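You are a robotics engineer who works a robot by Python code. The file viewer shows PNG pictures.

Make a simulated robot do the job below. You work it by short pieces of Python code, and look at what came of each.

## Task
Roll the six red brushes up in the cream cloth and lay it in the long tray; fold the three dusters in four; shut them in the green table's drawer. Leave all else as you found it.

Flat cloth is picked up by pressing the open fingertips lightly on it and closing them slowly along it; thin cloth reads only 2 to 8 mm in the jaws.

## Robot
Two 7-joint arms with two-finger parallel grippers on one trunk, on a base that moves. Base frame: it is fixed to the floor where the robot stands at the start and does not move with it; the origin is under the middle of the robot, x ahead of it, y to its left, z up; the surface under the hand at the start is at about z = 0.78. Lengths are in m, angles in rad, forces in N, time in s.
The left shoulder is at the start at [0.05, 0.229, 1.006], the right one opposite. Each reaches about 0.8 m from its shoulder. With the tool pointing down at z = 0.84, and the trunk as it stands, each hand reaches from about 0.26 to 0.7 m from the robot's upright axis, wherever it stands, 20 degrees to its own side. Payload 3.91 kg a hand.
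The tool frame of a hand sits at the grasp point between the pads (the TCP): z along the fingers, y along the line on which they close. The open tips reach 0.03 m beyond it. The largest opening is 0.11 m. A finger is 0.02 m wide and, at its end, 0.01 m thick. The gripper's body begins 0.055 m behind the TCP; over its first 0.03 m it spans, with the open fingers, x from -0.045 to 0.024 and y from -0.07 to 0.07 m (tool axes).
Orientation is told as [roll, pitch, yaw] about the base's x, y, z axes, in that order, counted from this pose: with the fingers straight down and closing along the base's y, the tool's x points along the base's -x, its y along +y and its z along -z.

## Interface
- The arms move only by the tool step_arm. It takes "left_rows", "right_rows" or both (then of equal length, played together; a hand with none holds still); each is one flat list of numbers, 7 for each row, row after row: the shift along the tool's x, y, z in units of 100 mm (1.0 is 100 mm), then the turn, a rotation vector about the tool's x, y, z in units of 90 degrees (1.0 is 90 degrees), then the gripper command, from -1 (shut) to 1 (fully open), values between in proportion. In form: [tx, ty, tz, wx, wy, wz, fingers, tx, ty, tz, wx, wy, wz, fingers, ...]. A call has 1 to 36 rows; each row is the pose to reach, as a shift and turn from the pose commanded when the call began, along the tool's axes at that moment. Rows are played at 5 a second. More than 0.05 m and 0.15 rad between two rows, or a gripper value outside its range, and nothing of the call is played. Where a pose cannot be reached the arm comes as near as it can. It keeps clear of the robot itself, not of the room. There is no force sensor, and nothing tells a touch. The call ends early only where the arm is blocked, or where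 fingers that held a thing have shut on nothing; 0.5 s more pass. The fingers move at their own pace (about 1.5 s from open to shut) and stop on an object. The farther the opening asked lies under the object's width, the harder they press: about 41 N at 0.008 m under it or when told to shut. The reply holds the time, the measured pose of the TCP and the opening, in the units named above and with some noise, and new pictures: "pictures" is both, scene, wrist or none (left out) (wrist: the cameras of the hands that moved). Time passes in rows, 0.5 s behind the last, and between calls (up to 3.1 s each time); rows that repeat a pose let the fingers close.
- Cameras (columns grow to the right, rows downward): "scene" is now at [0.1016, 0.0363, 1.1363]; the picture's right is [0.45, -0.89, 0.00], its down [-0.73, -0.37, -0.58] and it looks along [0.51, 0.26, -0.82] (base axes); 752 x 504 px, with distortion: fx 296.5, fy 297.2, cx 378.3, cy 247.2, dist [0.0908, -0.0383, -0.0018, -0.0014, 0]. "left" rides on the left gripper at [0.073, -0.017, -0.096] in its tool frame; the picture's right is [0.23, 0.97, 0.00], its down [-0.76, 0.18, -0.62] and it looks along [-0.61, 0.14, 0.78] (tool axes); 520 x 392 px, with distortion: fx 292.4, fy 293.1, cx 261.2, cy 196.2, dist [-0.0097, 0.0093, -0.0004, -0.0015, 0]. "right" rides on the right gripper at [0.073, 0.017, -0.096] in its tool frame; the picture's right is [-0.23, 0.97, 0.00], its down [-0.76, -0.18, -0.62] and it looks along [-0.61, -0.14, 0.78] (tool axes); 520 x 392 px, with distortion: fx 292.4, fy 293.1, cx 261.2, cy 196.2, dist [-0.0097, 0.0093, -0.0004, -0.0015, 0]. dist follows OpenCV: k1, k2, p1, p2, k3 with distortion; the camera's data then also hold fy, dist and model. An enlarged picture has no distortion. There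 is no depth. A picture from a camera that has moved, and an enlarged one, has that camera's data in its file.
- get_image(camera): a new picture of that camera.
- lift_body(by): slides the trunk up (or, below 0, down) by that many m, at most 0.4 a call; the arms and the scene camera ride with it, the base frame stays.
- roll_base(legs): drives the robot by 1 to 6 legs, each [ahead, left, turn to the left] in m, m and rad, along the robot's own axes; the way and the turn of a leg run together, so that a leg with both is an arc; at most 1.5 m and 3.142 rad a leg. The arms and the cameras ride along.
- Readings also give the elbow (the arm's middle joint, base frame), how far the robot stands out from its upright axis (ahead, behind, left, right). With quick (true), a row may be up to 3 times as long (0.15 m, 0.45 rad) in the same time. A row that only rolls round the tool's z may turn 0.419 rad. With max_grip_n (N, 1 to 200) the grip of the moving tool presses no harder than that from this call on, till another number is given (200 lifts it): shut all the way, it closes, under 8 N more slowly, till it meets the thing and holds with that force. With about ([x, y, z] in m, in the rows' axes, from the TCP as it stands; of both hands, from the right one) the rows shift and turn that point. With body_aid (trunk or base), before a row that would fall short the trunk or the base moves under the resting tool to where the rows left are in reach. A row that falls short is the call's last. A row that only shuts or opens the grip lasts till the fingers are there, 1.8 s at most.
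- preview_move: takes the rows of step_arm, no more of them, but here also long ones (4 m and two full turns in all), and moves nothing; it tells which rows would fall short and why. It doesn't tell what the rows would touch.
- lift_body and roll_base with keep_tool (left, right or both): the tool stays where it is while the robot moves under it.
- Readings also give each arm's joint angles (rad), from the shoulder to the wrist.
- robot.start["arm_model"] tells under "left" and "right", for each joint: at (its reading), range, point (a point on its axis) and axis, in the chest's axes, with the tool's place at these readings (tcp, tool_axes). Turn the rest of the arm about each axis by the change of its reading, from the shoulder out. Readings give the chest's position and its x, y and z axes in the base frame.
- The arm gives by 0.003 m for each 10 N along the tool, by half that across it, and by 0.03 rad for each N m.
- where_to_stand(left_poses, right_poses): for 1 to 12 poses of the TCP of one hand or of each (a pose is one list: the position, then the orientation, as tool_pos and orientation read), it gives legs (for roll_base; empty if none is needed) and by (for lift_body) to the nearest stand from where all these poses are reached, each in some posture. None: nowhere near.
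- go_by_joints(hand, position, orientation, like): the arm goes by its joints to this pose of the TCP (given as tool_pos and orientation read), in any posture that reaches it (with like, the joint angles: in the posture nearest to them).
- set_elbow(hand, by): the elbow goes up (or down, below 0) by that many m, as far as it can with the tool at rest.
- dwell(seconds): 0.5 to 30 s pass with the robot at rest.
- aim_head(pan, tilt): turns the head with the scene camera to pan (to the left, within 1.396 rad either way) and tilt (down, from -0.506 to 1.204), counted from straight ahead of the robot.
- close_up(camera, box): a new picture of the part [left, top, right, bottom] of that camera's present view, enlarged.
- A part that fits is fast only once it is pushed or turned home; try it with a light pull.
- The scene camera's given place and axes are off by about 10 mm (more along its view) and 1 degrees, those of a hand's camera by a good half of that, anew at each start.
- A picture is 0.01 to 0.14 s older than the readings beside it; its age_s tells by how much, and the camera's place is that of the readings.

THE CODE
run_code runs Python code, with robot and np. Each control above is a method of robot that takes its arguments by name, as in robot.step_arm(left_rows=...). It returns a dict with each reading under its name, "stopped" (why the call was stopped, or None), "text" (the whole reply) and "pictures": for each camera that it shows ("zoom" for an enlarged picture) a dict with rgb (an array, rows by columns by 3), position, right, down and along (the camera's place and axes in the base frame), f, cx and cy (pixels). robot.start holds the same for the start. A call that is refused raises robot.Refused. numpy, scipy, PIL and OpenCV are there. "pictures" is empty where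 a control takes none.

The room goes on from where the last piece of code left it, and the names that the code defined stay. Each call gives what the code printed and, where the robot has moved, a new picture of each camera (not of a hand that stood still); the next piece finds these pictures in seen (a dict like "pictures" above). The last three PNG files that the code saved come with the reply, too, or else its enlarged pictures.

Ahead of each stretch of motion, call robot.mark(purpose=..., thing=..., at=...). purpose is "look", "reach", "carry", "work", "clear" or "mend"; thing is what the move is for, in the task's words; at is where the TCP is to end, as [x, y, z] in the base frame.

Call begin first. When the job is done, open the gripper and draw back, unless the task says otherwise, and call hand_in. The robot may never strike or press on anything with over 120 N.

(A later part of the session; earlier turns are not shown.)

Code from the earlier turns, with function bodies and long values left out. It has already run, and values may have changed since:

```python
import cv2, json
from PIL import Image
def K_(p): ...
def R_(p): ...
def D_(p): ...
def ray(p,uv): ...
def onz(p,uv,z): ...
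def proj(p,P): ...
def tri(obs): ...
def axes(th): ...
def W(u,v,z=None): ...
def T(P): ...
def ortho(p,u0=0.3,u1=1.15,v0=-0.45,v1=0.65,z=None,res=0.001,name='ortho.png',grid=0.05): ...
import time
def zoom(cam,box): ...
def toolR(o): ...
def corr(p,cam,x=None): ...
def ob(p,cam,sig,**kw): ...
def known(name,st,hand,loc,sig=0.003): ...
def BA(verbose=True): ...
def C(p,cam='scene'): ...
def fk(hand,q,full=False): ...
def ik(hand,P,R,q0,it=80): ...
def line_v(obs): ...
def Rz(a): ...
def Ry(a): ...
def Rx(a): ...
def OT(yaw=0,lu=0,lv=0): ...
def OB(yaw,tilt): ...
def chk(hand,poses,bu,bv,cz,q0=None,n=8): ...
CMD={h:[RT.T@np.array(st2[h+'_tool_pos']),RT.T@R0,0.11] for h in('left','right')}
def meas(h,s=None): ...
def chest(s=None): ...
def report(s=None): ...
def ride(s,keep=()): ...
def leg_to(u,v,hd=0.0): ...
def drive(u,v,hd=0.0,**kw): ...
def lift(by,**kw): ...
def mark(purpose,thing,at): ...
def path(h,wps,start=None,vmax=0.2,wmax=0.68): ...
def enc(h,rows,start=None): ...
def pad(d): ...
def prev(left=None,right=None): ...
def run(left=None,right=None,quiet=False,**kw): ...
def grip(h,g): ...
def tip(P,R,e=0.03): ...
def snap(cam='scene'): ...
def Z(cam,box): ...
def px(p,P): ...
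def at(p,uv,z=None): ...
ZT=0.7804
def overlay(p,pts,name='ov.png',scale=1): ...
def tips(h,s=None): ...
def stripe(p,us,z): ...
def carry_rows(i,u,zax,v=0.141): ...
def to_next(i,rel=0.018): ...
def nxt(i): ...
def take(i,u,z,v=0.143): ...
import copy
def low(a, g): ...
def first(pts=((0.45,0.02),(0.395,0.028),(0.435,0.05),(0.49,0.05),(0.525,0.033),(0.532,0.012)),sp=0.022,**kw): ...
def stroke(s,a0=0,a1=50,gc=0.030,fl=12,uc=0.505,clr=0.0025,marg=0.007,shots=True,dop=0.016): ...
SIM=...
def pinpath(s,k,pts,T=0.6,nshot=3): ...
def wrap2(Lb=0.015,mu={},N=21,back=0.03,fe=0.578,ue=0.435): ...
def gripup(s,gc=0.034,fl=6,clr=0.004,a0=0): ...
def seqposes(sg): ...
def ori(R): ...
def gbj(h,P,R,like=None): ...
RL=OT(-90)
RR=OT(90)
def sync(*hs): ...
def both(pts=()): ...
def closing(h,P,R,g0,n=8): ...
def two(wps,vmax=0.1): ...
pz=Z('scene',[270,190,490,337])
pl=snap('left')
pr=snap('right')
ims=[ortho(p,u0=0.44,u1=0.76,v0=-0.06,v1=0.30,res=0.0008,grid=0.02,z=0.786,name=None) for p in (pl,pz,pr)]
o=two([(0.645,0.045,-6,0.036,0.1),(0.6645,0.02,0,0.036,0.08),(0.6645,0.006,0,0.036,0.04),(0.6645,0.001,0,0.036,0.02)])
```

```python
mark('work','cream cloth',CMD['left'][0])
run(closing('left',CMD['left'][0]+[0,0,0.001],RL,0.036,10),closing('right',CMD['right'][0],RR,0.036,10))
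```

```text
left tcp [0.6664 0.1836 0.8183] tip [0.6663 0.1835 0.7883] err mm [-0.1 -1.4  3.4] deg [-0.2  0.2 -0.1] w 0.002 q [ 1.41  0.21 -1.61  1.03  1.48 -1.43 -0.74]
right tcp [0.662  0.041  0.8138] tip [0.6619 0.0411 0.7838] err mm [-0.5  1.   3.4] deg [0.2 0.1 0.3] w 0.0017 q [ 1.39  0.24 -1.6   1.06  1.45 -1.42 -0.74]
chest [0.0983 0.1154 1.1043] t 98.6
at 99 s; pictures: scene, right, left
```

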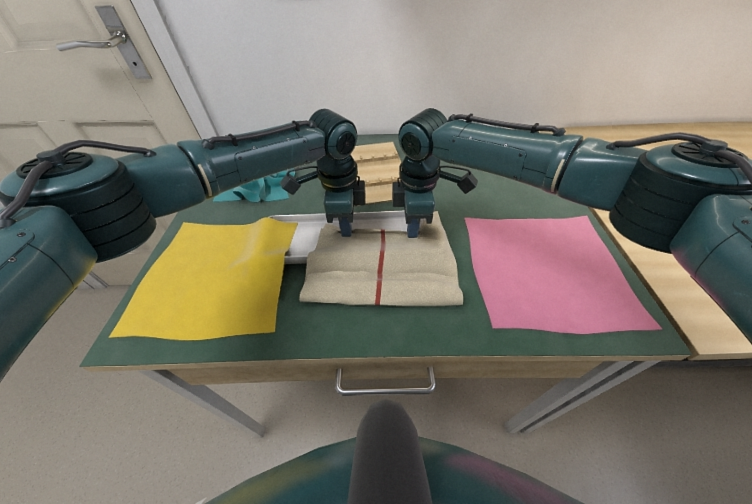

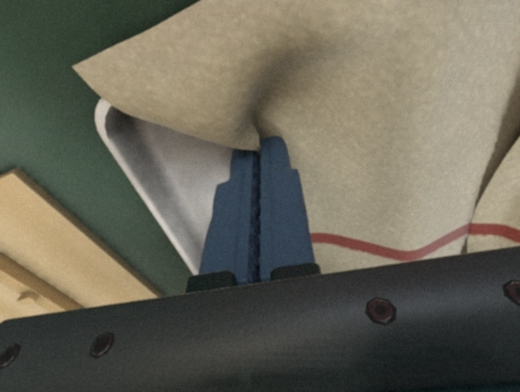

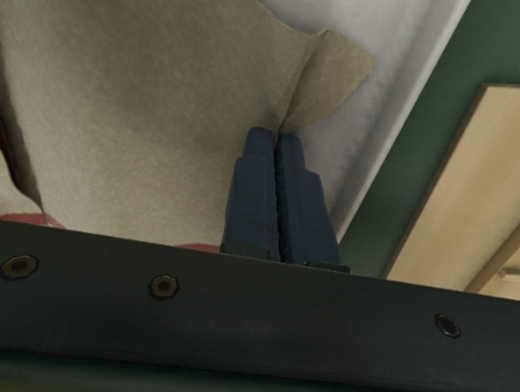

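```python
VH={'left':0.191,'right':0.046}
o=two([(0.664,0.03,0,0,0.06),(0.654,0.062,0,0,0.1),(0.618,0.104,0,0,0.12),(0.55,0.126,4,0,0.12),(0.485,0.108,10,0,0.1)])
# first rows keep the old side position
for h,v0 in (('left',0.185),('right',0.040)):
    n=len(o[h]); o[h]=[(np.array([P[0],v0+(VH[h]-v0)*(i+1)/n,P[2]]),R,g) for i,(P,R,g) in enumerate(o[h])]
mark('work','cream cloth',o['left'][-1][0]); run(**o)
pz=Z('scene',[270,210,490,357])
```

```text
left tcp [0.4817 0.1908 0.9205] tip [0.4867 0.1908 0.8909] err mm [-0.1 -0.2  0.1] deg [ 0.   0.4 -0.2] w 0.002 q [ 1.58  0.56 -1.57  2.1   1.41 -1.57 -0.03]
right tcp [0.4776 0.0466 0.9176] tip [0.4828 0.0465 0.888 ] err mm [-0.2  0.6  0.7] deg [-0.1  0.1  0.1] w 0.002 q [ 1.56  0.53 -1.56  2.11  1.39 -1.58  0.  ]
chest [0.0994 0.1154 1.1048] t 101.9
at 102 s; pictures: scene, right, left, 117_zoom.png
```

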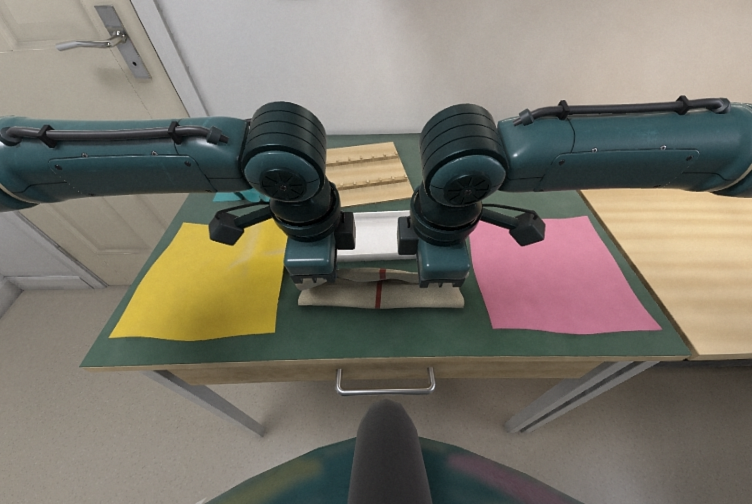

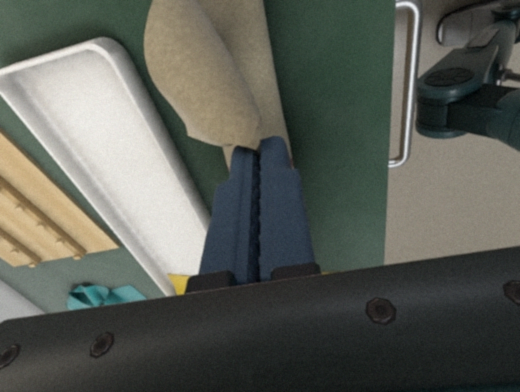

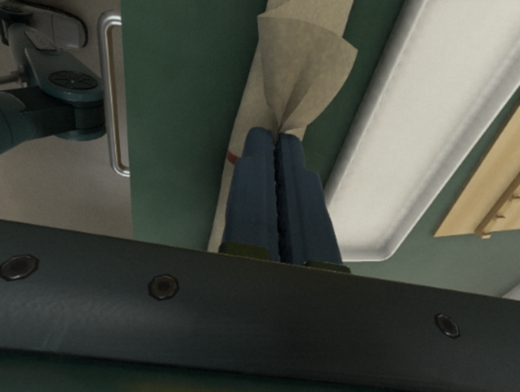

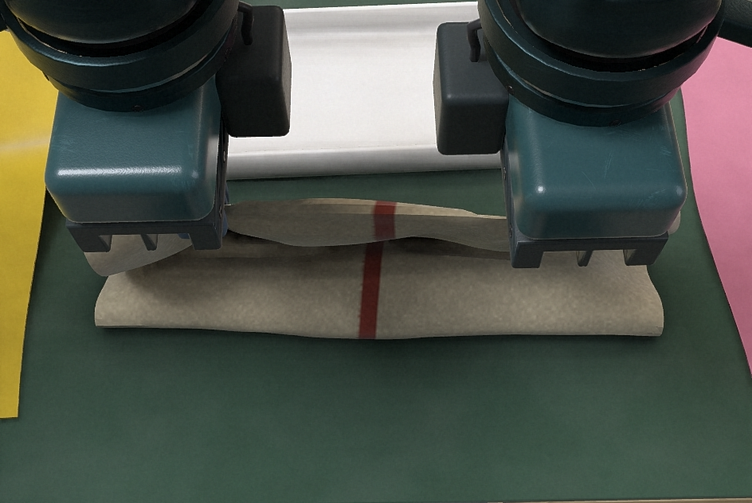

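```python
print('back fold',[at(pz,uv,0.79).round(3) for uv in ((110,326),(370,339),(650,335))])
o=two([(0.452,0.076,14,0,0.08),(0.437,0.045,17,0,0.06)])
mark('work','cream cloth',o['left'][-1][0]); run(**o)
pl=snap('left'); pr=snap('right'); pz=Z('scene',[270,210,490,357])
ims=[ortho(p,u0=0.40,u1=0.64,v0=-0.06,v1=0.30,res=0.0008,grid=0.02,z=0.797,name=None) for p in (pl,pz,pr)]
Image.fromarray(np.hstack(ims)).save('o3.png')
```

```text
back fold [array([0.496, 0.252, 0.79 ]), array([0.485, 0.121, 0.79 ]), array([ 0.485, -0.019,  0.79 ])]
left tcp [0.4298 0.1912 0.8568] tip [0.4382 0.191  0.828 ] err mm [-0.4  0.2  0.2] deg [-0.3  0.7 -0. ] w 0.002 q [ 1.45  0.55 -1.72  2.32  1.07 -1.55  0.23]
right tcp [0.4264 0.0458 0.8541] tip [0.435  0.0459 0.8254] err mm [ 0.2 -0.2  1. ] deg [0.2 0.3 0.2] w 0.002 q [ 1.44  0.52 -1.72  2.31  1.05 -1.56  0.26]
chest [0.0994 0.1152 1.1048] t 104.2
at 105 s; pictures: scene, right, left, o3.png
```

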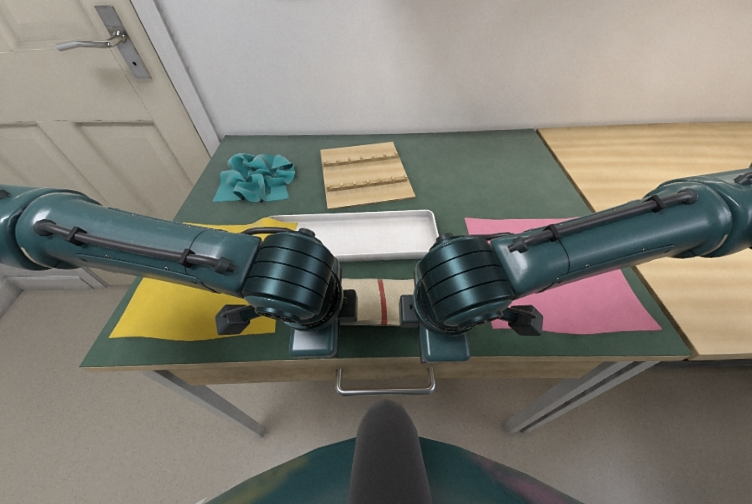

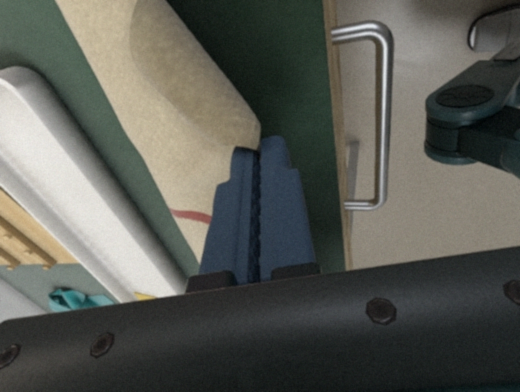

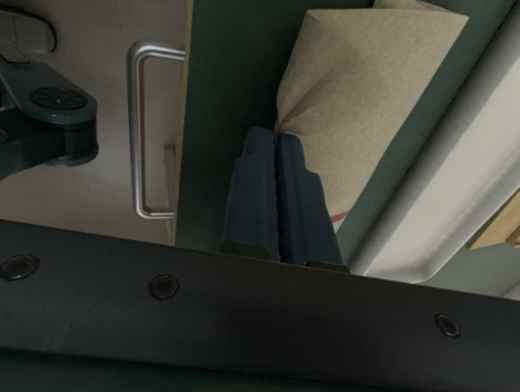

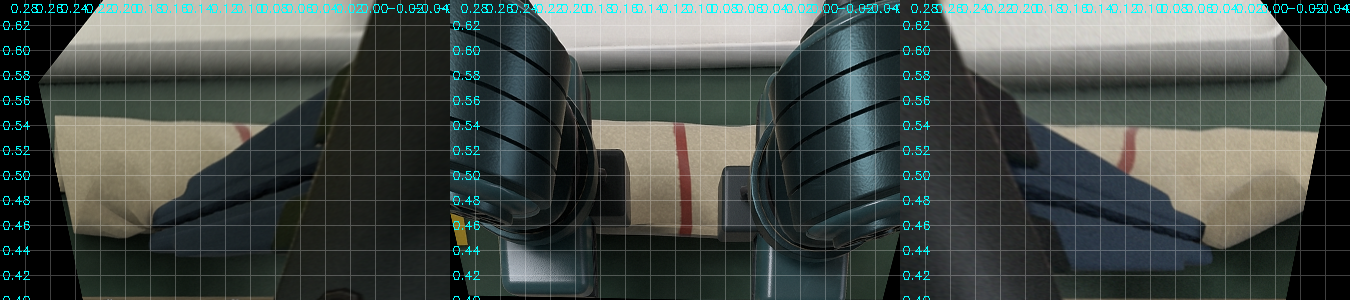

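```python
print('knee',T(tri([(pl,(58,100)),(pr,(468,97))])[0]),T(tri([(pl,(97,125)),(pr,(428,125))])[0]))
print('handle',T(tri([(pl,(134,48)),(pr,(381,201))])[0]),T(tri([(pl,(140,210)),(pr,(385,32))])[0]))
o=two([(0.435,0.025,17,0,0.05),(0.437,0.012,17,0,0.04)])
mark('work','cream cloth',o['left'][-1][0]); run(**o,quiet=True)
o=two([(0.432,0.012,17,0.014,('t',0.6)),(0.428,0.013,17,0.024,('t',0.4)),(0.428,0.045,12,0.04,0.06),(0.49,0.075,0,0.08,0.1)])
mark('clear','cream cloth',o['left'][-1][0]); run(**o)
pl=snap('left'); pr=snap('right'); pz=Z('scene',[270,210,490,357])
ims=[ortho(p,u0=0.40,u1=0.64,v0=-0.06,v1=0.30,res=0.0008,grid=0.02,z=0.797,name=None) for p in (pl,pz,pr)]
Image.fromarray(np.hstack(ims)).save('o3.png')
```

```text
knee [0.3049 0.1101 0.6389] [0.3417 0.1117 0.6832]
handle [0.3756 0.1844 0.6995] [0.3765 0.0293 0.7037]
left tcp [0.4922 0.1914 0.8878] tip [0.4918 0.1914 0.8578] err mm [ 0.2  0.4 -0.1] deg [ 0.1  0.7 -0.3] w 0.0802 q [ 1.5   0.53 -1.58  1.94  1.51 -1.55 -0.17]
right tcp [0.4886 0.0453 0.8855] tip [0.4885 0.0453 0.8555] err mm [ 0.6 -0.7  1.1] deg [ 0.1  0.1 -0. ] w 0.0799 q [ 1.49  0.52 -1.57  1.95  1.49 -1.56 -0.14]
chest [0.0993 0.1154 1.1035] t 109.3
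at 109 s; pictures: scene, right, left, o3.png
```

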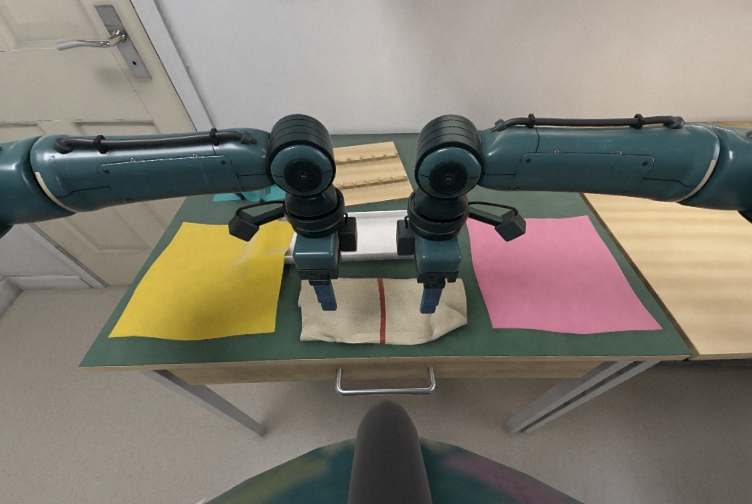

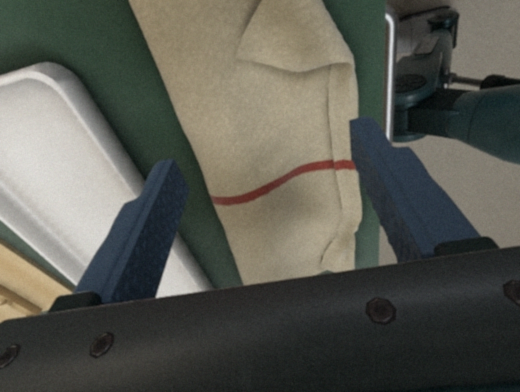

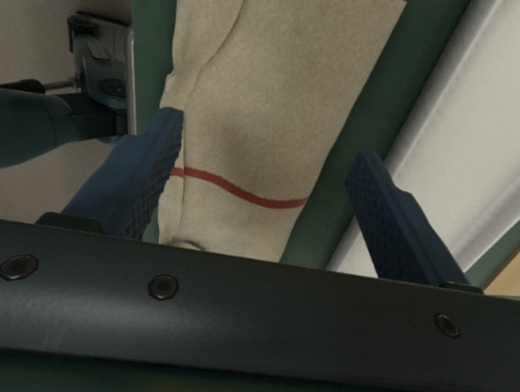

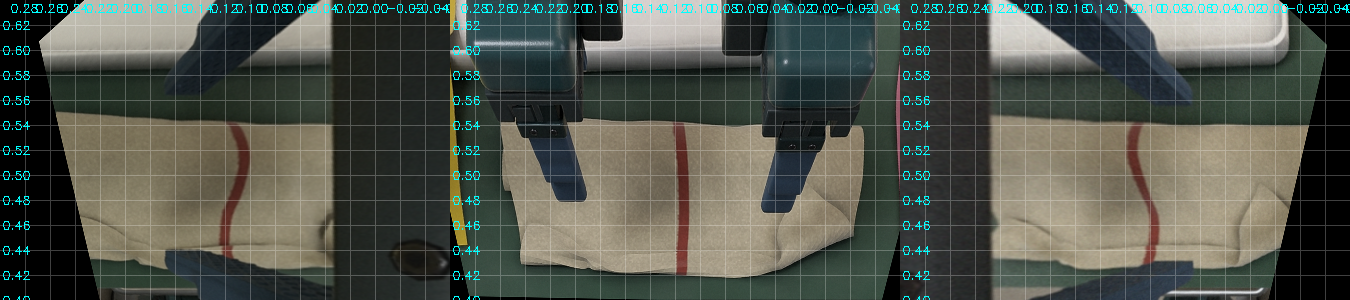

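```python
zl_=Z('left',[130,0,430,226]); zr_=Z('right',[130,0,430,226])
def wrap3(Lb=0.012,mu={},N=17):
    s=Sim(Lb=Lb,mu=mu,N=N,t=0.0016); s.go(T=0.2,shot=False)
    pinpath(s,1,[(0.468,0.014),(0.435,0.022),(0.46,0.05),(0.512,0.05),(0.538,0.036),(0.545,0.024)],nshot=0,T=0.5)
    pinpath(s,s.N-2,[(0.655,0.065),(0.618,0.108),(0.55,0.13),(0.483,0.11),(0.448,0.078),(0.432,0.045),(0.432,0.012)],T=0.4,nshot=0)
    return s
def grip2(s,gc=0.030,fl=12,clr=0.003,T=1.2):
    b=s.x[s.N:s.N+6]; cl=s.x[:s.N]
    lo=b[:,0].min()-0.018; hi=max(b[:,0].max()+0.012,cl[cl[:,1]>0.005][:,0].max()+0.004); go=min(0.108,hi-lo+0.004); c=(lo+hi)/2
    s.jump(c,0.05,0,go); s.fl=fl; s.go(z=clr,T=0.3,shot=False); s.go(g=gc,T=T)
def lay(s,a1,u1=0.50,sw=0.05,h=0.06):
    g=s.hand[3]
    s.go(z=h,T=0.5,u=u1+sw-0.015,a=a1*0.5); s.go(u=u1+sw,a=a1,z=h-0.01,T=0.4,shot=False)
    s.go(u=u1+sw*0.45,z=low(a1,g)+0.014,T=0.4,shot=False); s.go(u=u1,z=low(a1,g)+0.003,T=0.4)
    B=np.radians(a1); D=np.array([-np.sin(B),-np.cos(B)]); n=np.array([np.cos(B),-np.sin(B)]); p1=s.hand[:2].copy()
    dop=0.025; p2=p1-n*dop/2*(1 if a1>10 else 0); s.go(u=p2[0],z=p2[1],g=g+dop,T=0.4)
    p3=p2-D*0.05; s.go(u=p3[0],z=p3[1],T=0.6,shot=False); s.go(T=0.3)
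t0=time.time(); S1=wrap3(); fr=[S1.frames[-1]]*5
for gc,a1 in ((0.032,50),(0.032,20),(0.022,50),(0.022,20)):
    S=copy.deepcopy(S1); S.frames=[]; grip2(S,gc); lay(S,a1); fr+=S.frames
print(time.time()-t0); S.sheet('sim.png',fr)
```

```text
28.865288496017456
at 109 s; pictures: sim.png
```

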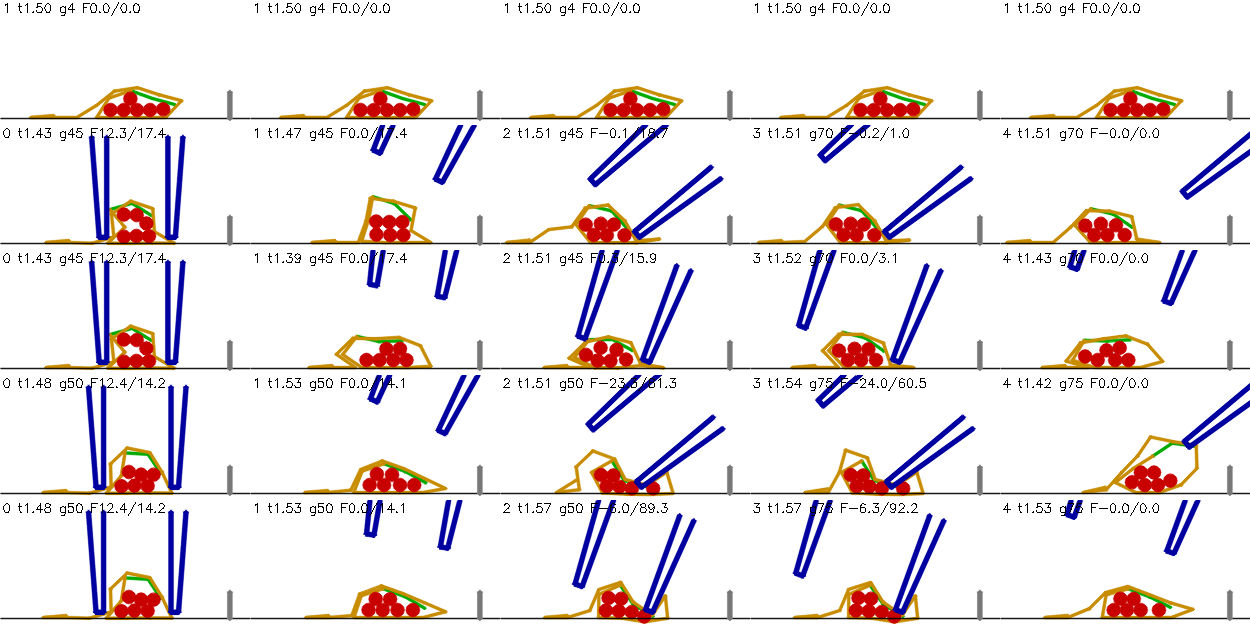

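```python
SIM=SIM.replace("if h1[3]<h0[3]: h[3]=s.hand[3] if s.ff>s.fl else max(h[3],s.hand[3]-5*1.0*(h0[3]-h1[3])/n)",
 "if s.gt is not None: h[3]=s.hand[3] if s.ff>s.fl else max(s.gt,s.hand[3]-5*s.dt*0.04)").replace("s.pin=None; s.frames","s.gt=None; s.pin=None; s.frames")
exec(SIM)
def grip2(s,gc=0.030,fl=20,clr=0.003,T=1.5):
    b=s.x[s.N:s.N+6]; cl=s.x[:s.N]
    lo=b[:,0].min()-0.018; hi=max(b[:,0].max()+0.012,cl[:,0].max()+0.004); go=min(0.108,hi-lo+0.004); c=(lo+hi)/2
    s.jump(c,0.05,0,go); s.fl=fl; s.go(z=clr,T=0.3,shot=False); s.gt=gc; s.go(T=T)
def lay(s,a1,u1=0.50,sw=0.05,h=0.06):
    s.go(z=0.015,T=0.5,shot=False); s.go(z=h,T=0.4,u=u1+sw-0.015,a=a1*0.5); g=s.hand[3]; s.go(u=u1+sw,a=a1,z=h-0.01,T=0.4,shot=False)
    s.go(u=u1+sw*0.45,z=low(a1,g)+0.016,T=0.4,shot=False); s.go(u=u1,z=low(a1,g)+0.005,T=0.4); s.gt=None
    B=np.radians(a1); D=np.array([-np.sin(B),-np.cos(B)]); n=np.array([np.cos(B),-np.sin(B)]); p1=s.hand[:2].copy()
    dop=0.025; p2=p1-n*dop/2*(1 if a1>10 else 0); s.go(u=p2[0],z=p2[1],g=g+dop,T=0.4)
    p3=p2-D*0.05; s.go(u=p3[0],z=p3[1],T=0.6,shot=False); s.go(T=0.3)
t0=time.time(); S1=wrap3(N=21); fr=[S1.frames[-1]]*5
for gc,a1,clr in ((0.032,50,0.003),(0.032,20,0.005),(0.024,50,0.005),(0.024,20,0.003),(0.0,20,0.003)):
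    S=copy.deepcopy(S1); S.frames=[]; grip2(S,gc,clr=clr); lay(S,a1); fr+=S.frames
print(time.time()-t0); S.sheet('sim.png',fr)
```

```text
39.739113330841064
at 109 s; pictures: sim.png
```

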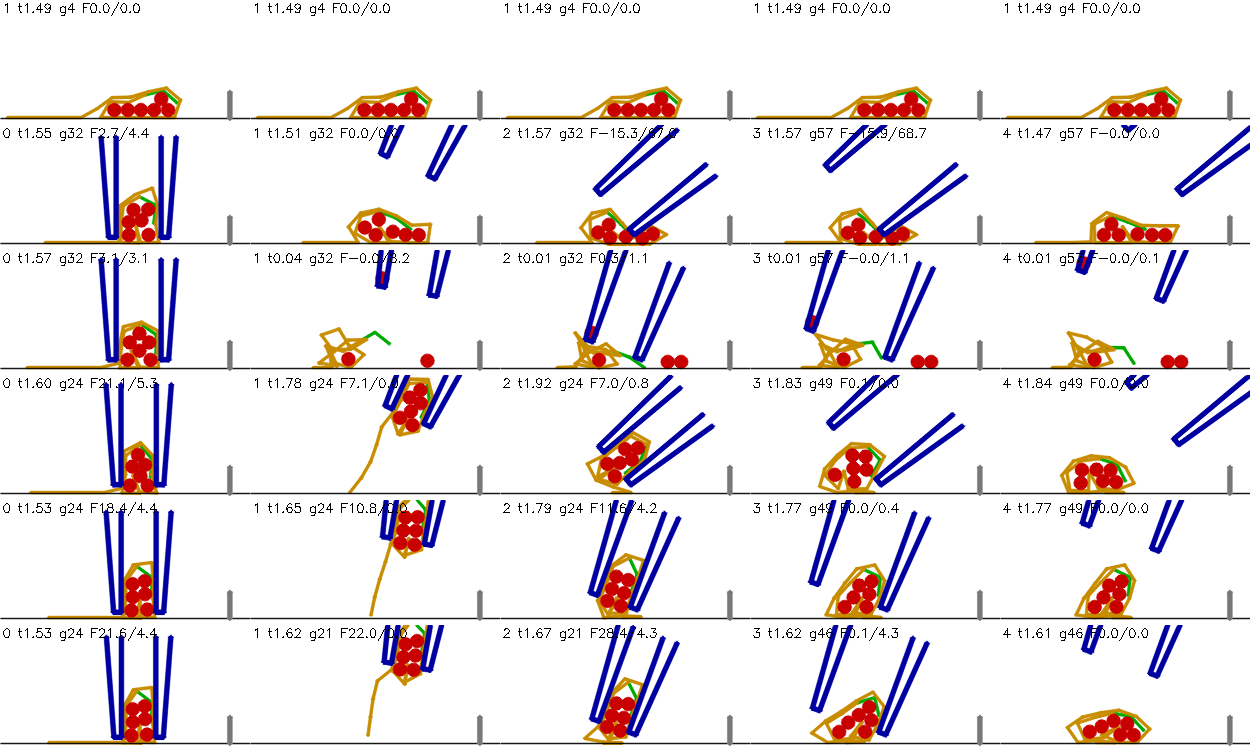

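```python
pz=Z('scene',[280,255,480,355]); zr_=Z('right',[130,0,430,226]); pt=Z('scene',[260,195,460,275])
```

```text
at 109 s; pictures: 132_zoom.png, 133_zoom.png, 134_zoom.png
```

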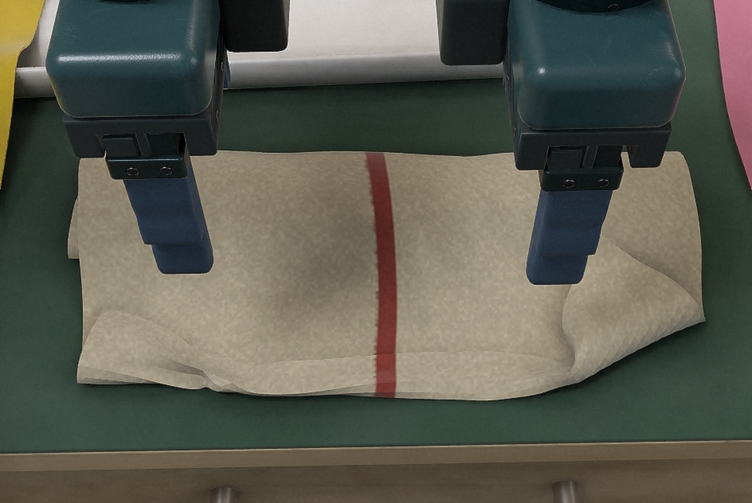

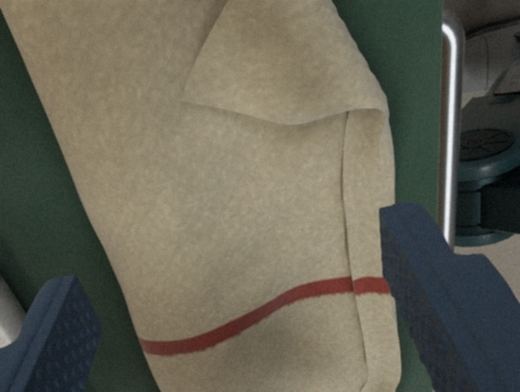

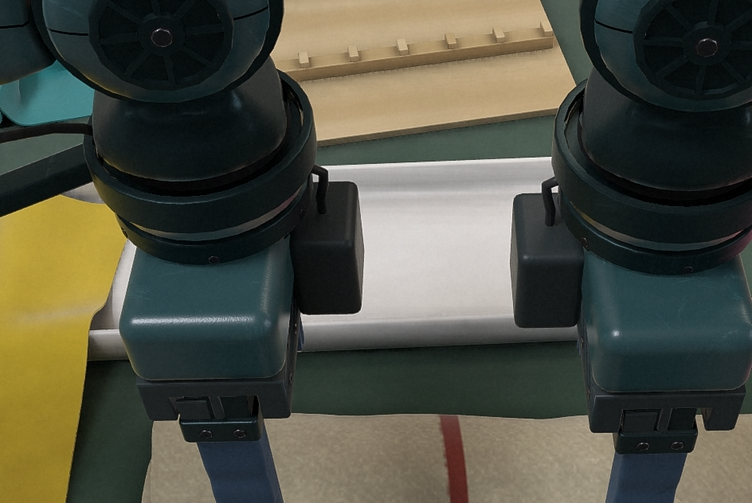

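```python
VH={'left':0.186,'right':0.051}; DU={'left':0.003,'right':-0.003}
o=two([(0.513,0.045,0,0.082,0.08),(0.514,0.012,0,0.082,0.06),(0.514,0.003,0,0.082,0.03)])
mark('reach','rolled cream cloth',o['left'][-1][0]); run(**o)
o={h:[(CMD[h][0],CMD[h][1],g) for g in np.linspace(0.082,0.040,9)[1:]] for h in CMD}
mark('work','rolled cream cloth',o['left'][-1][0]); run(**o,max_grip_n=20)
pz=Z('scene',[280,235,480,355])
```

```text
left tcp [0.517  0.1863 0.8152] tip [0.5166 0.1863 0.7852] err mm [-0.   0.3 -0.7] deg [ 0.   0.7 -0.1] w 0.0802 q [ 1.39  0.48 -1.67  1.78  1.39 -1.43 -0.25]
right tcp [0.5112 0.051  0.8134] tip [0.5111 0.0511 0.7834] err mm [0.2 0.  1. ] deg [ 0.1  0.1 -0. ] w 0.0799 q [ 1.38  0.46 -1.67  1.8   1.36 -1.43 -0.22]
chest [0.0993 0.1154 1.104 ] t 111.2
left tcp [0.5167 0.1861 0.8157] tip [0.5165 0.186  0.7857] err mm [-0.3  0.1 -0.2] deg [-0.1  0.3 -0.3] w 0.0398 q [ 1.39  0.48 -1.67  1.79  1.38 -1.43 -0.24]
right tcp [0.5107 0.0508 0.8139] tip [0.5108 0.0509 0.7839] err mm [-0.3 -0.2  1.5] deg [ 0.1 -0.2 -0.1] w 0.0381 q [ 1.38  0.47 -1.67  1.81  1.36 -1.43 -0.21]
chest [0.0993 0.1153 1.104 ] t 119.3
at 119 s; pictures: scene, right, left, 137_zoom.png
```

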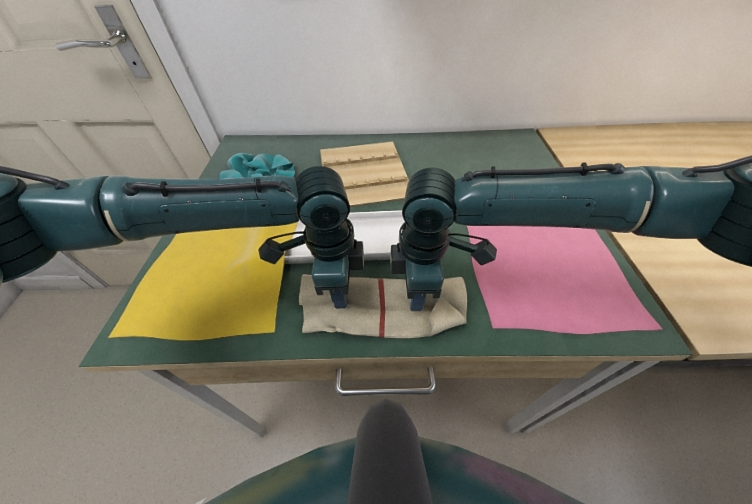

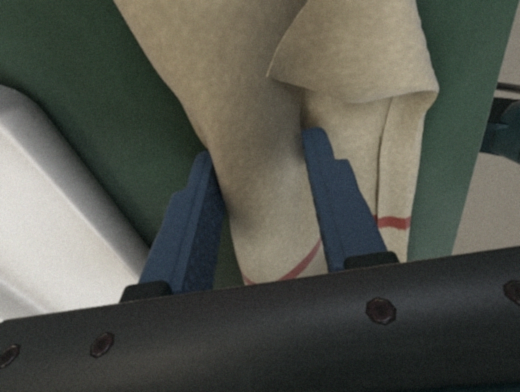

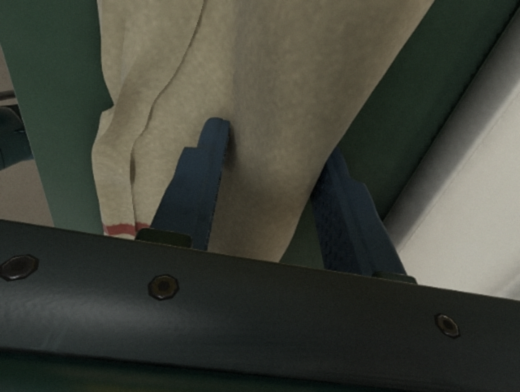

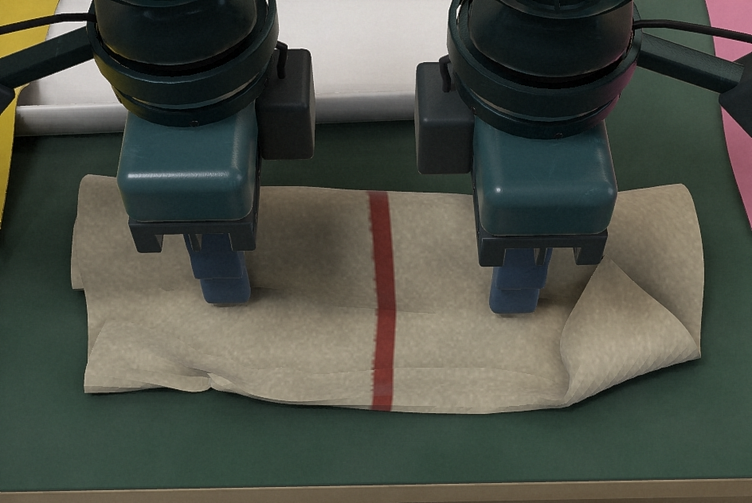

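```python
run(grip('left',0.020),grip('right',0.020),max_grip_n=18)
pz=Z('scene',[280,235,480,355])
```

```text
left tcp [0.5156 0.186  0.8157] tip [0.5152 0.186  0.7857] err mm [-1.4  0.  -0.2] deg [-0.1  0.7 -0.5] w 0.0231 q [ 1.39  0.48 -1.67  1.79  1.39 -1.43 -0.25]
right tcp [0.5122 0.0505 0.8157] tip [0.5122 0.0505 0.7857] err mm [ 1.2 -0.5  3.3] deg [-0.  -0.1 -0.3] w 0.0235 q [ 1.39  0.47 -1.67  1.8   1.37 -1.44 -0.21]
chest [0.0989 0.1154 1.104 ] t 120.9
at 121 s; pictures: scene, right, left, 140_zoom.png
```

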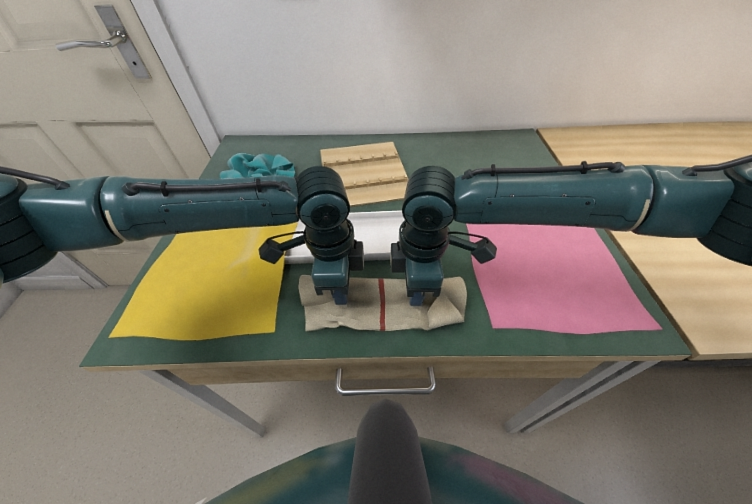

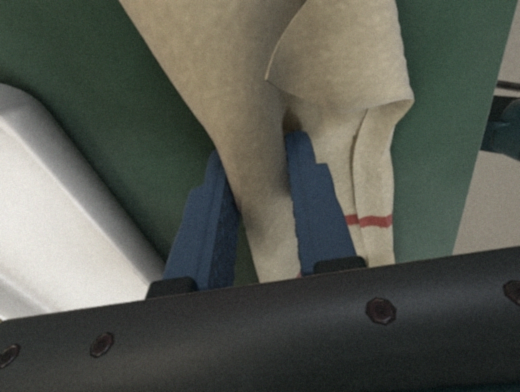

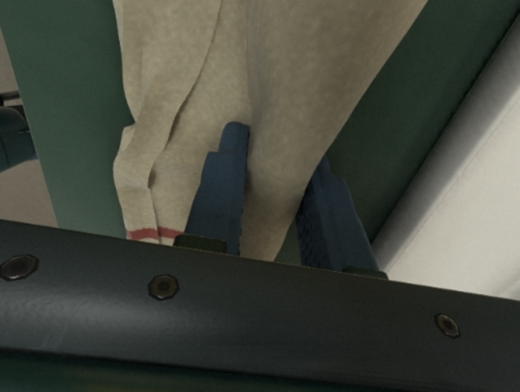

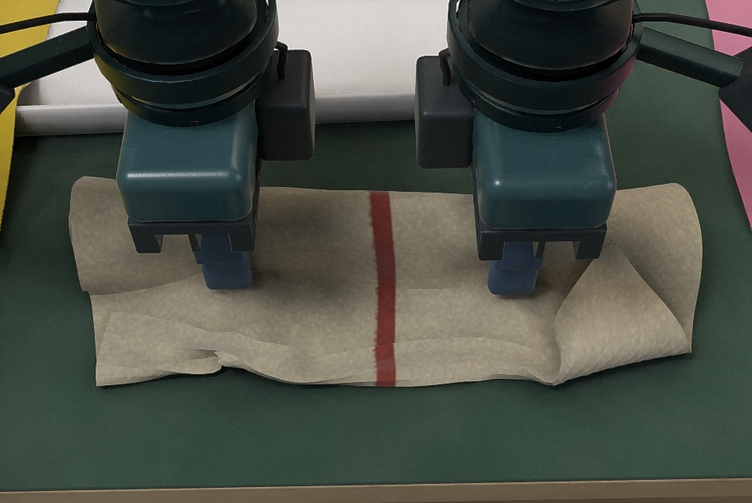

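```python
o=two([(0.514,0.015,0,0.016,0.02),(0.52,0.045,-8,0.016,0.04),(0.535,0.085,-20,0.016,0.06)])
mark('carry','rolled cream cloth',o['left'][-1][0]); run(**o)
pz=Z('scene',[280,205,480,338])
```

```text
!! clock: 123.0
left_tool_pos: [0.4692, 0.2989, 0.8491]
left_orientation: [-0.115, 0.0, -1.353]
left_grip_width: 0.0167
left_joint angles: [1.433, 0.459, -1.606, 1.702, 1.545, -1.531, -0.333]
left_elbow: [0.319, 0.5491, 1.0638]
right_tool_pos: [0.4935, 0.1655, 0.8475]
right_orientation: [0.108, 0.0, 1.796]
right_grip_width: 0.0262
right_joint angles: [1.422, 0.449, -1.6, 1.723, 1.529, -1.529, -0.297]
right_elbow: [0.474, -0.1268, 1.061]
left joints allow a turn about the tool's z of: [2.618, -3.316]
right joints allow a turn about the tool's z of: [3.316, -2.618]
trunk travel left (down, up): [-0.324, 0.179]
robot x, y, heading: [0.074, 0.1343, 0.225]
stands out: [0.5, 0.3, 0.41, 0.4]
chest position: [0.0709, 0.1347, 1.104]
chest axes: [[0.9748, 0.2233, 0.0], [-0.2233, 0.9748, -0.0001], [0.0, 0.0001, 1.0]]
head pan, tilt: [-0.002, 0.852]
stopped in row 7 (right hand): the held thing left the tool; the commanded pose is now the measured one
Traceback (most recent call last):
  File "code59", line 3, in <module>
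    mark('carry','rolled cream cloth',o['left'][-1][0]); run(**o)
                                                         ~~~^^^^^
  File "code14", line 73, in run
    raise RuntimeError('stopped')
RuntimeError: stopped
at 123 s; pictures: scene, right, left
```

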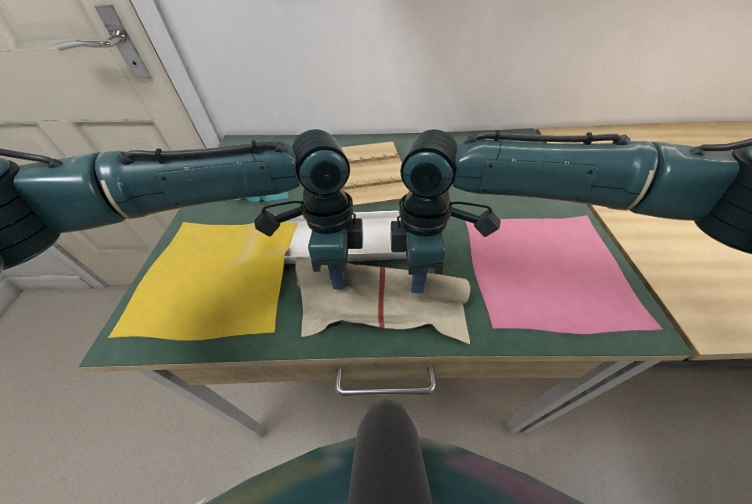

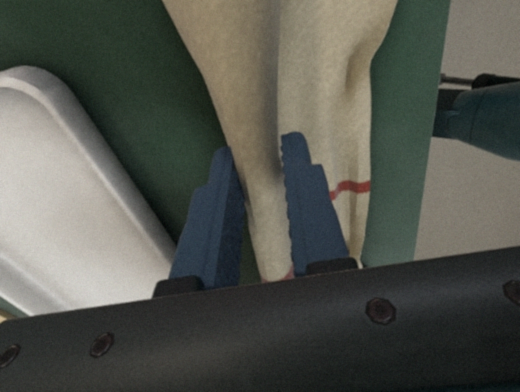

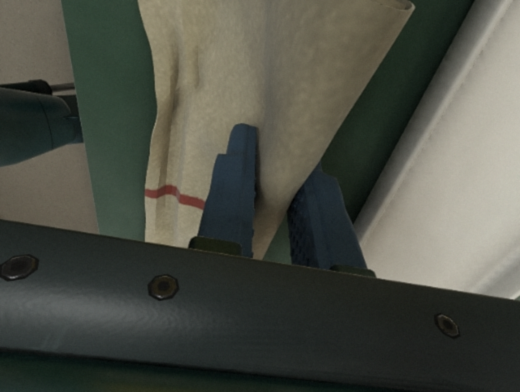

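```python
report()
pz=Z('scene',[285,230,485,363]); zr_=Z('right',[100,0,460,271]); zl_=Z('left',[100,0,460,271])
```

```text
STOPPED stopped in row 7 (right hand): the held thing left the tool; the commanded pose is now the measured one
clock: 123.0
left_tool_pos: [0.4692, 0.2989, 0.8491]
left_orientation: [-0.115, 0.0, -1.353]
left_grip_width: 0.0167
left_joint angles: [1.433, 0.459, -1.606, 1.702, 1.545, -1.531, -0.333]
left_elbow: [0.319, 0.5491, 1.0638]
right_tool_pos: [0.4935, 0.1655, 0.8475]
right_orientation: [0.108, 0.0, 1.796]
right_grip_width: 0.0262
right_joint angles: [1.422, 0.449, -1.6, 1.723, 1.529, -1.529, -0.297]
right_elbow: [0.474, -0.1268, 1.061]
left joints allow a turn about the tool's z of: [2.618, -3.316]
right joints allow a turn about the tool's z of: [3.316, -2.618]
trunk travel left (down, up): [-0.324, 0.179]
robot x, y, heading: [0.074, 0.1343, 0.225]
stands out: [0.5, 0.3, 0.41, 0.4]
chest position: [0.0709, 0.1347, 1.104]
chest axes: [[0.9748, 0.2233, 0.0], [-0.2233, 0.9748, -0.0001], [0.0, 0.0001, 1.0]]
head pan, tilt: [-0.002, 0.852]
stopped in row 7 (right hand): the held thing left the tool; the commanded pose is now the measured one
left tcp [0.5243 0.186  0.8491] tip [0.5208 0.1861 0.8193] err mm [0. 0. 0.] deg [0. 0. 0.] w 0.0167 q [ 1.43  0.46 -1.61  1.7   1.54 -1.53 -0.33]
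right tcp [0.518  0.0506 0.8475] tip [0.5148 0.0506 0.8177] err mm [0. 0. 0.] deg [0. 0. 0.] w 0.0262 q [ 1.42  0.45 -1.6   1.72  1.53 -1.53 -0.3 ]
chest [0.0993 0.1154 1.104 ] t 123.0
at 124 s; pictures: 144_zoom.png, 145_zoom.png, 146_zoom.png
```

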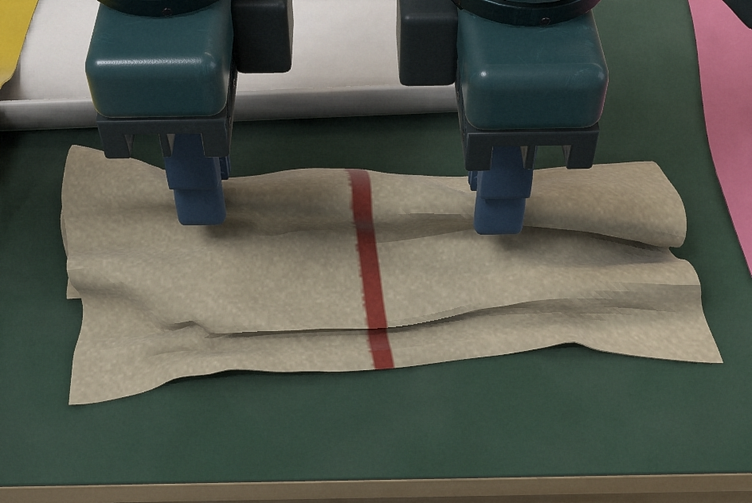

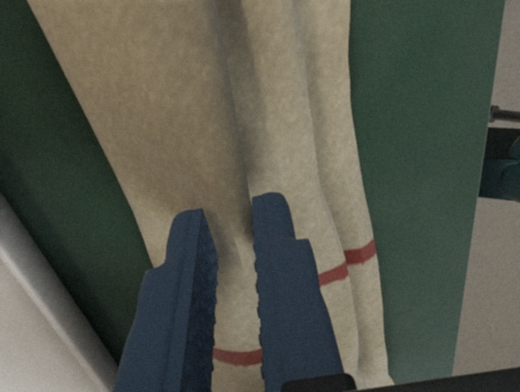

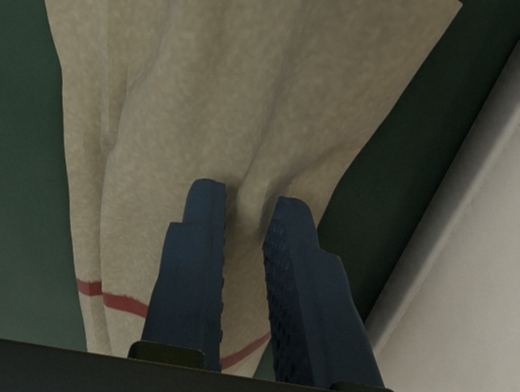

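```python
def o3(u0=0.40,u1=0.64,v0=-0.06,v1=0.30,z=0.797,box=[270,210,490,357]):
    global pl,pr,pz
    pl=snap('left'); pr=snap('right'); pz=Z('scene',box)
    ims=[ortho(p,u0=u0,u1=u1,v0=v0,v1=v1,res=0.0008,grid=0.04,z=z,name=None) for p in (pl,pz,pr)]
    Image.fromarray(np.hstack(ims)).save('o3.png')
o3()
a1=Z('scene',[288,255,358,345]); a2=Z('scene',[415,255,485,345])
Image.fromarray(np.hstack([a1['rgb'],a2['rgb']])).save('ends.png')
Image.fromarray(np.hstack([pl['rgb'][::-1,::-1],pr['rgb'][::-1,::-1]])).save('both.png')
```

```text
at 124 s; pictures: o3.png, ends.png, both.png
```

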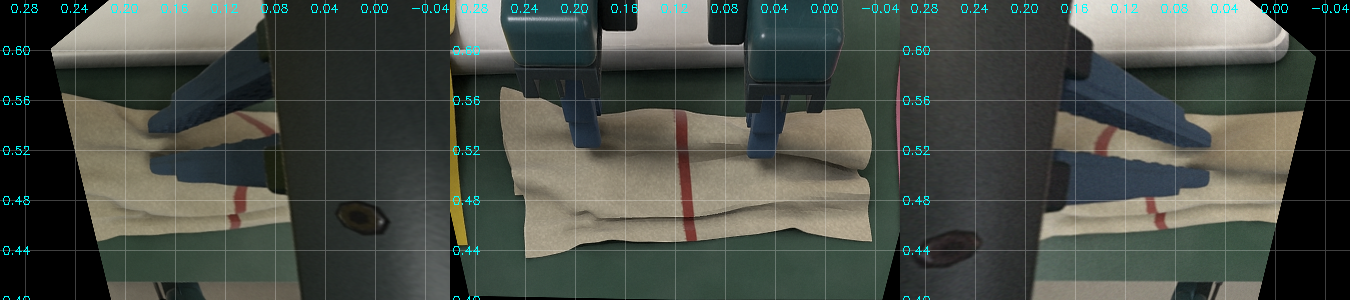

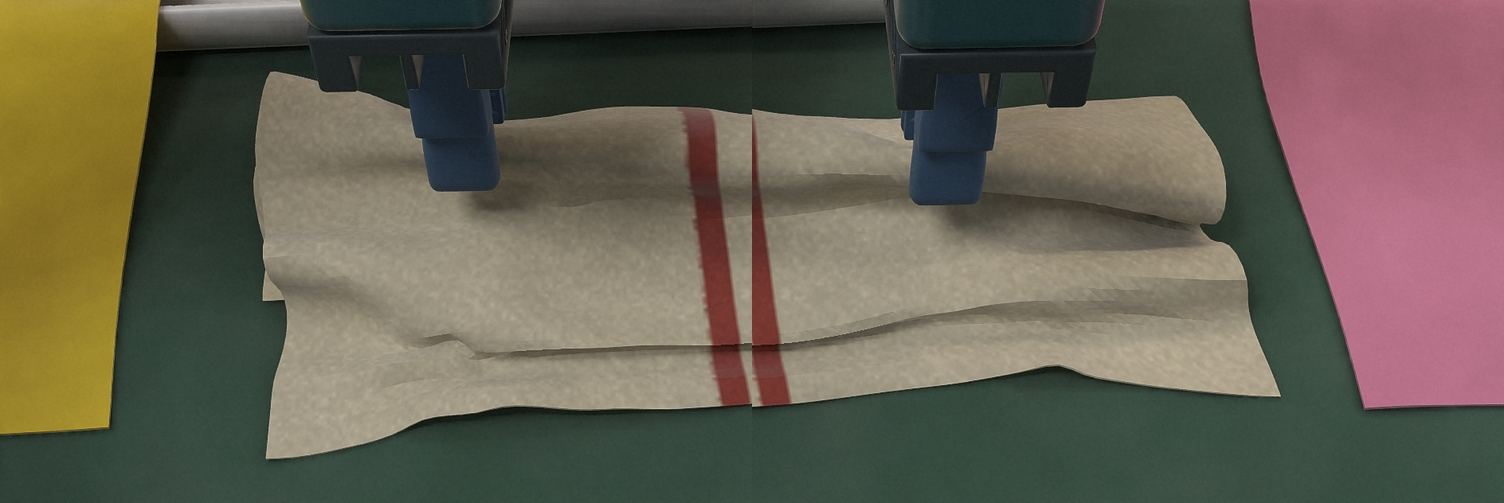

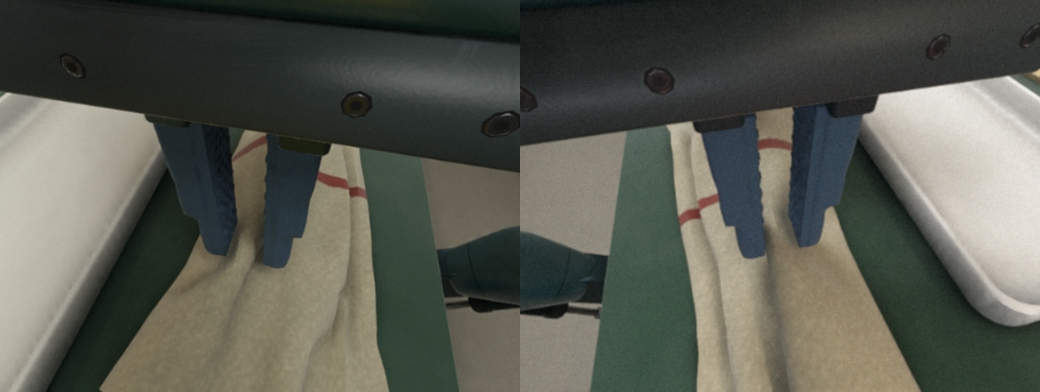

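```python
CMD['left'][2]=0.0167; CMD['right'][2]=0.026
Ra=OT(-90,0,-40); Rb=OT(90,0,40)
L=path('left',[(CMD['left'][0]+[0,0.01,0.02],None,0.04,0.08),(tip([0.52,0.275,ZT+0.055],Ra),Ra,0.10)])
Rr=path('right',[(CMD['right'][0]+[0,-0.01,0.02],None,0.045,0.08),(tip([0.515,-0.05,ZT+0.055],Rb),Rb,0.10)])
if prev(L,Rr):
    mark('mend','rolled cream cloth',L[-1][0]); run(L,Rr)
    def endview(h,P,half=85):
        p=snap(h); u,v=px(p,P)[0]; u=int(np.clip(u,half,520-half)); v=int(np.clip(v,half*0.754,392-half*0.754))
        return Z(h,[u-half,int(v-half*0.75),u+half,int(v+half*0.75)])
    e1=endview('left',[0.51,0.255,0.795],110); e2=endview('right',[0.505,-0.035,0.795],110)
    def up(im,s=1.5,g=0.75): return cv2.resize((255*(im/255.)**g).astype(np.uint8)[::-1,::-1],None,fx=s,fy=s,interpolation=cv2.INTER_CUBIC)
    Image.fromarray(np.hstack([up(e1['rgb']),up(e2['rgb'])])).save('ends.png')
```

```text
7 rows: every row is in reach
left tcp [0.5204 0.2946 0.8588] tip [0.5205 0.2754 0.8358] err mm [0.4 0.3 0.4] deg [ 0.2 -0.1  0. ] w 0.1 q [ 1.11  1.1  -1.32  1.89  1.88 -1.02 -0.98]
right tcp [ 0.5143 -0.0679  0.858 ] tip [ 0.5144 -0.0486  0.835 ] err mm [-0.7  1.4 -0.4] deg [-0.  -0.2 -0.2] w 0.1 q [ 1.11  1.12 -1.34  1.91  1.9  -1.01 -0.99]
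chest [0.0993 0.1154 1.104 ] t 126.8
at 127 s; pictures: scene, right, left, ends.png
```

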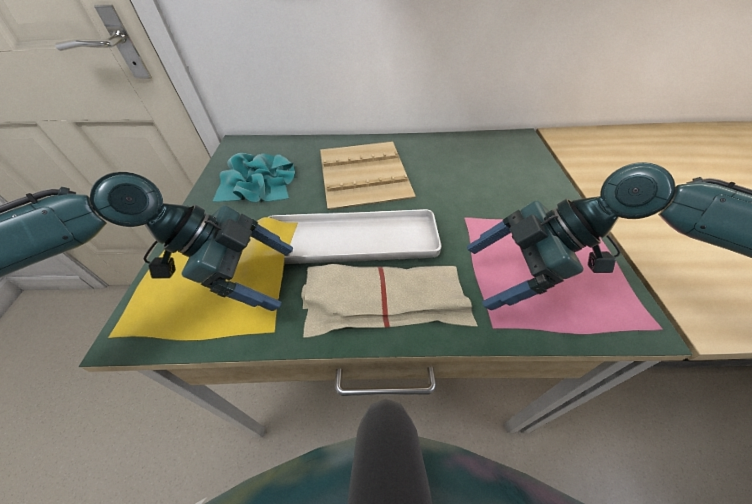

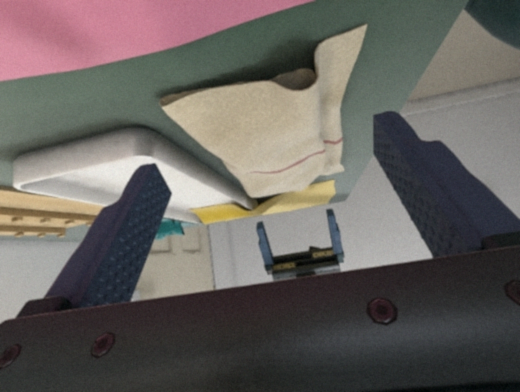

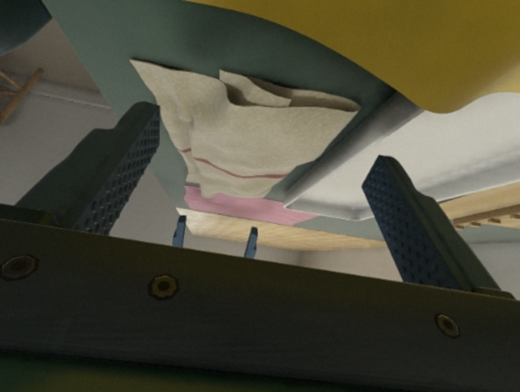

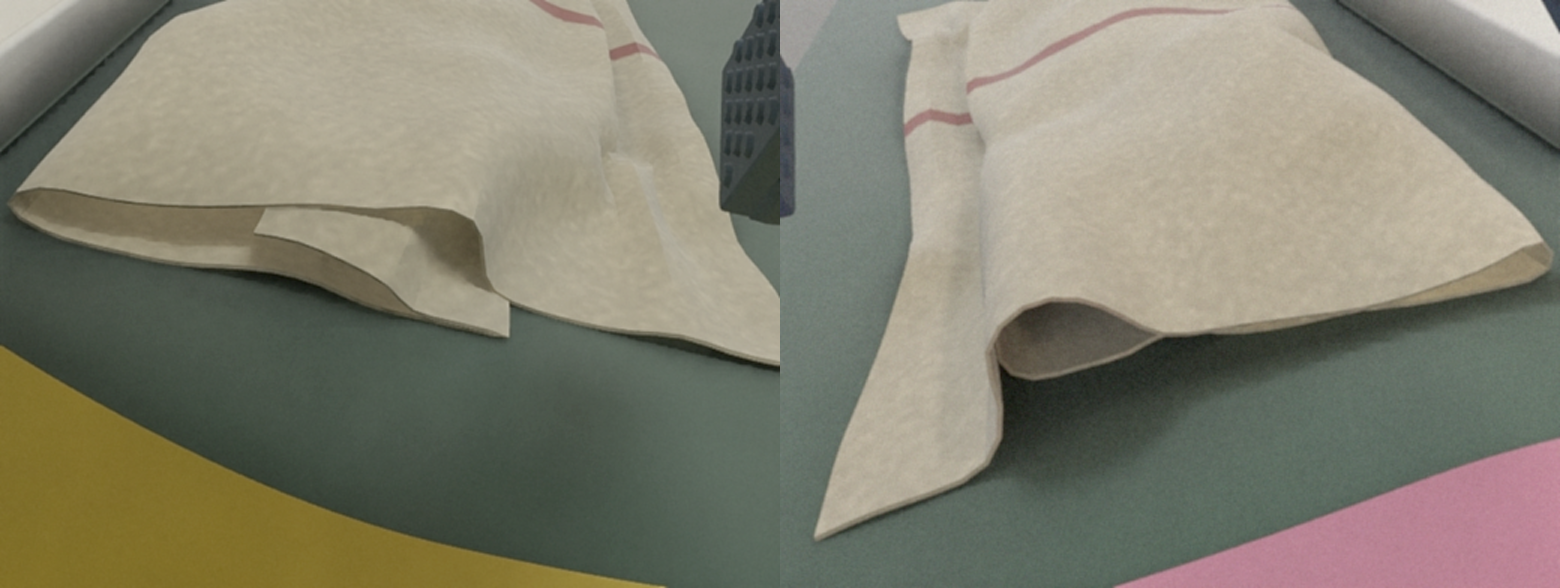

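```python
pz=Z('scene',[285,235,485,368])
ortho(pz,u0=0.40,u1=0.62,v0=-0.07,v1=0.30,res=0.0004,grid=0.02,z=0.782);
```

```text
at 127 s; pictures: ortho.png
```

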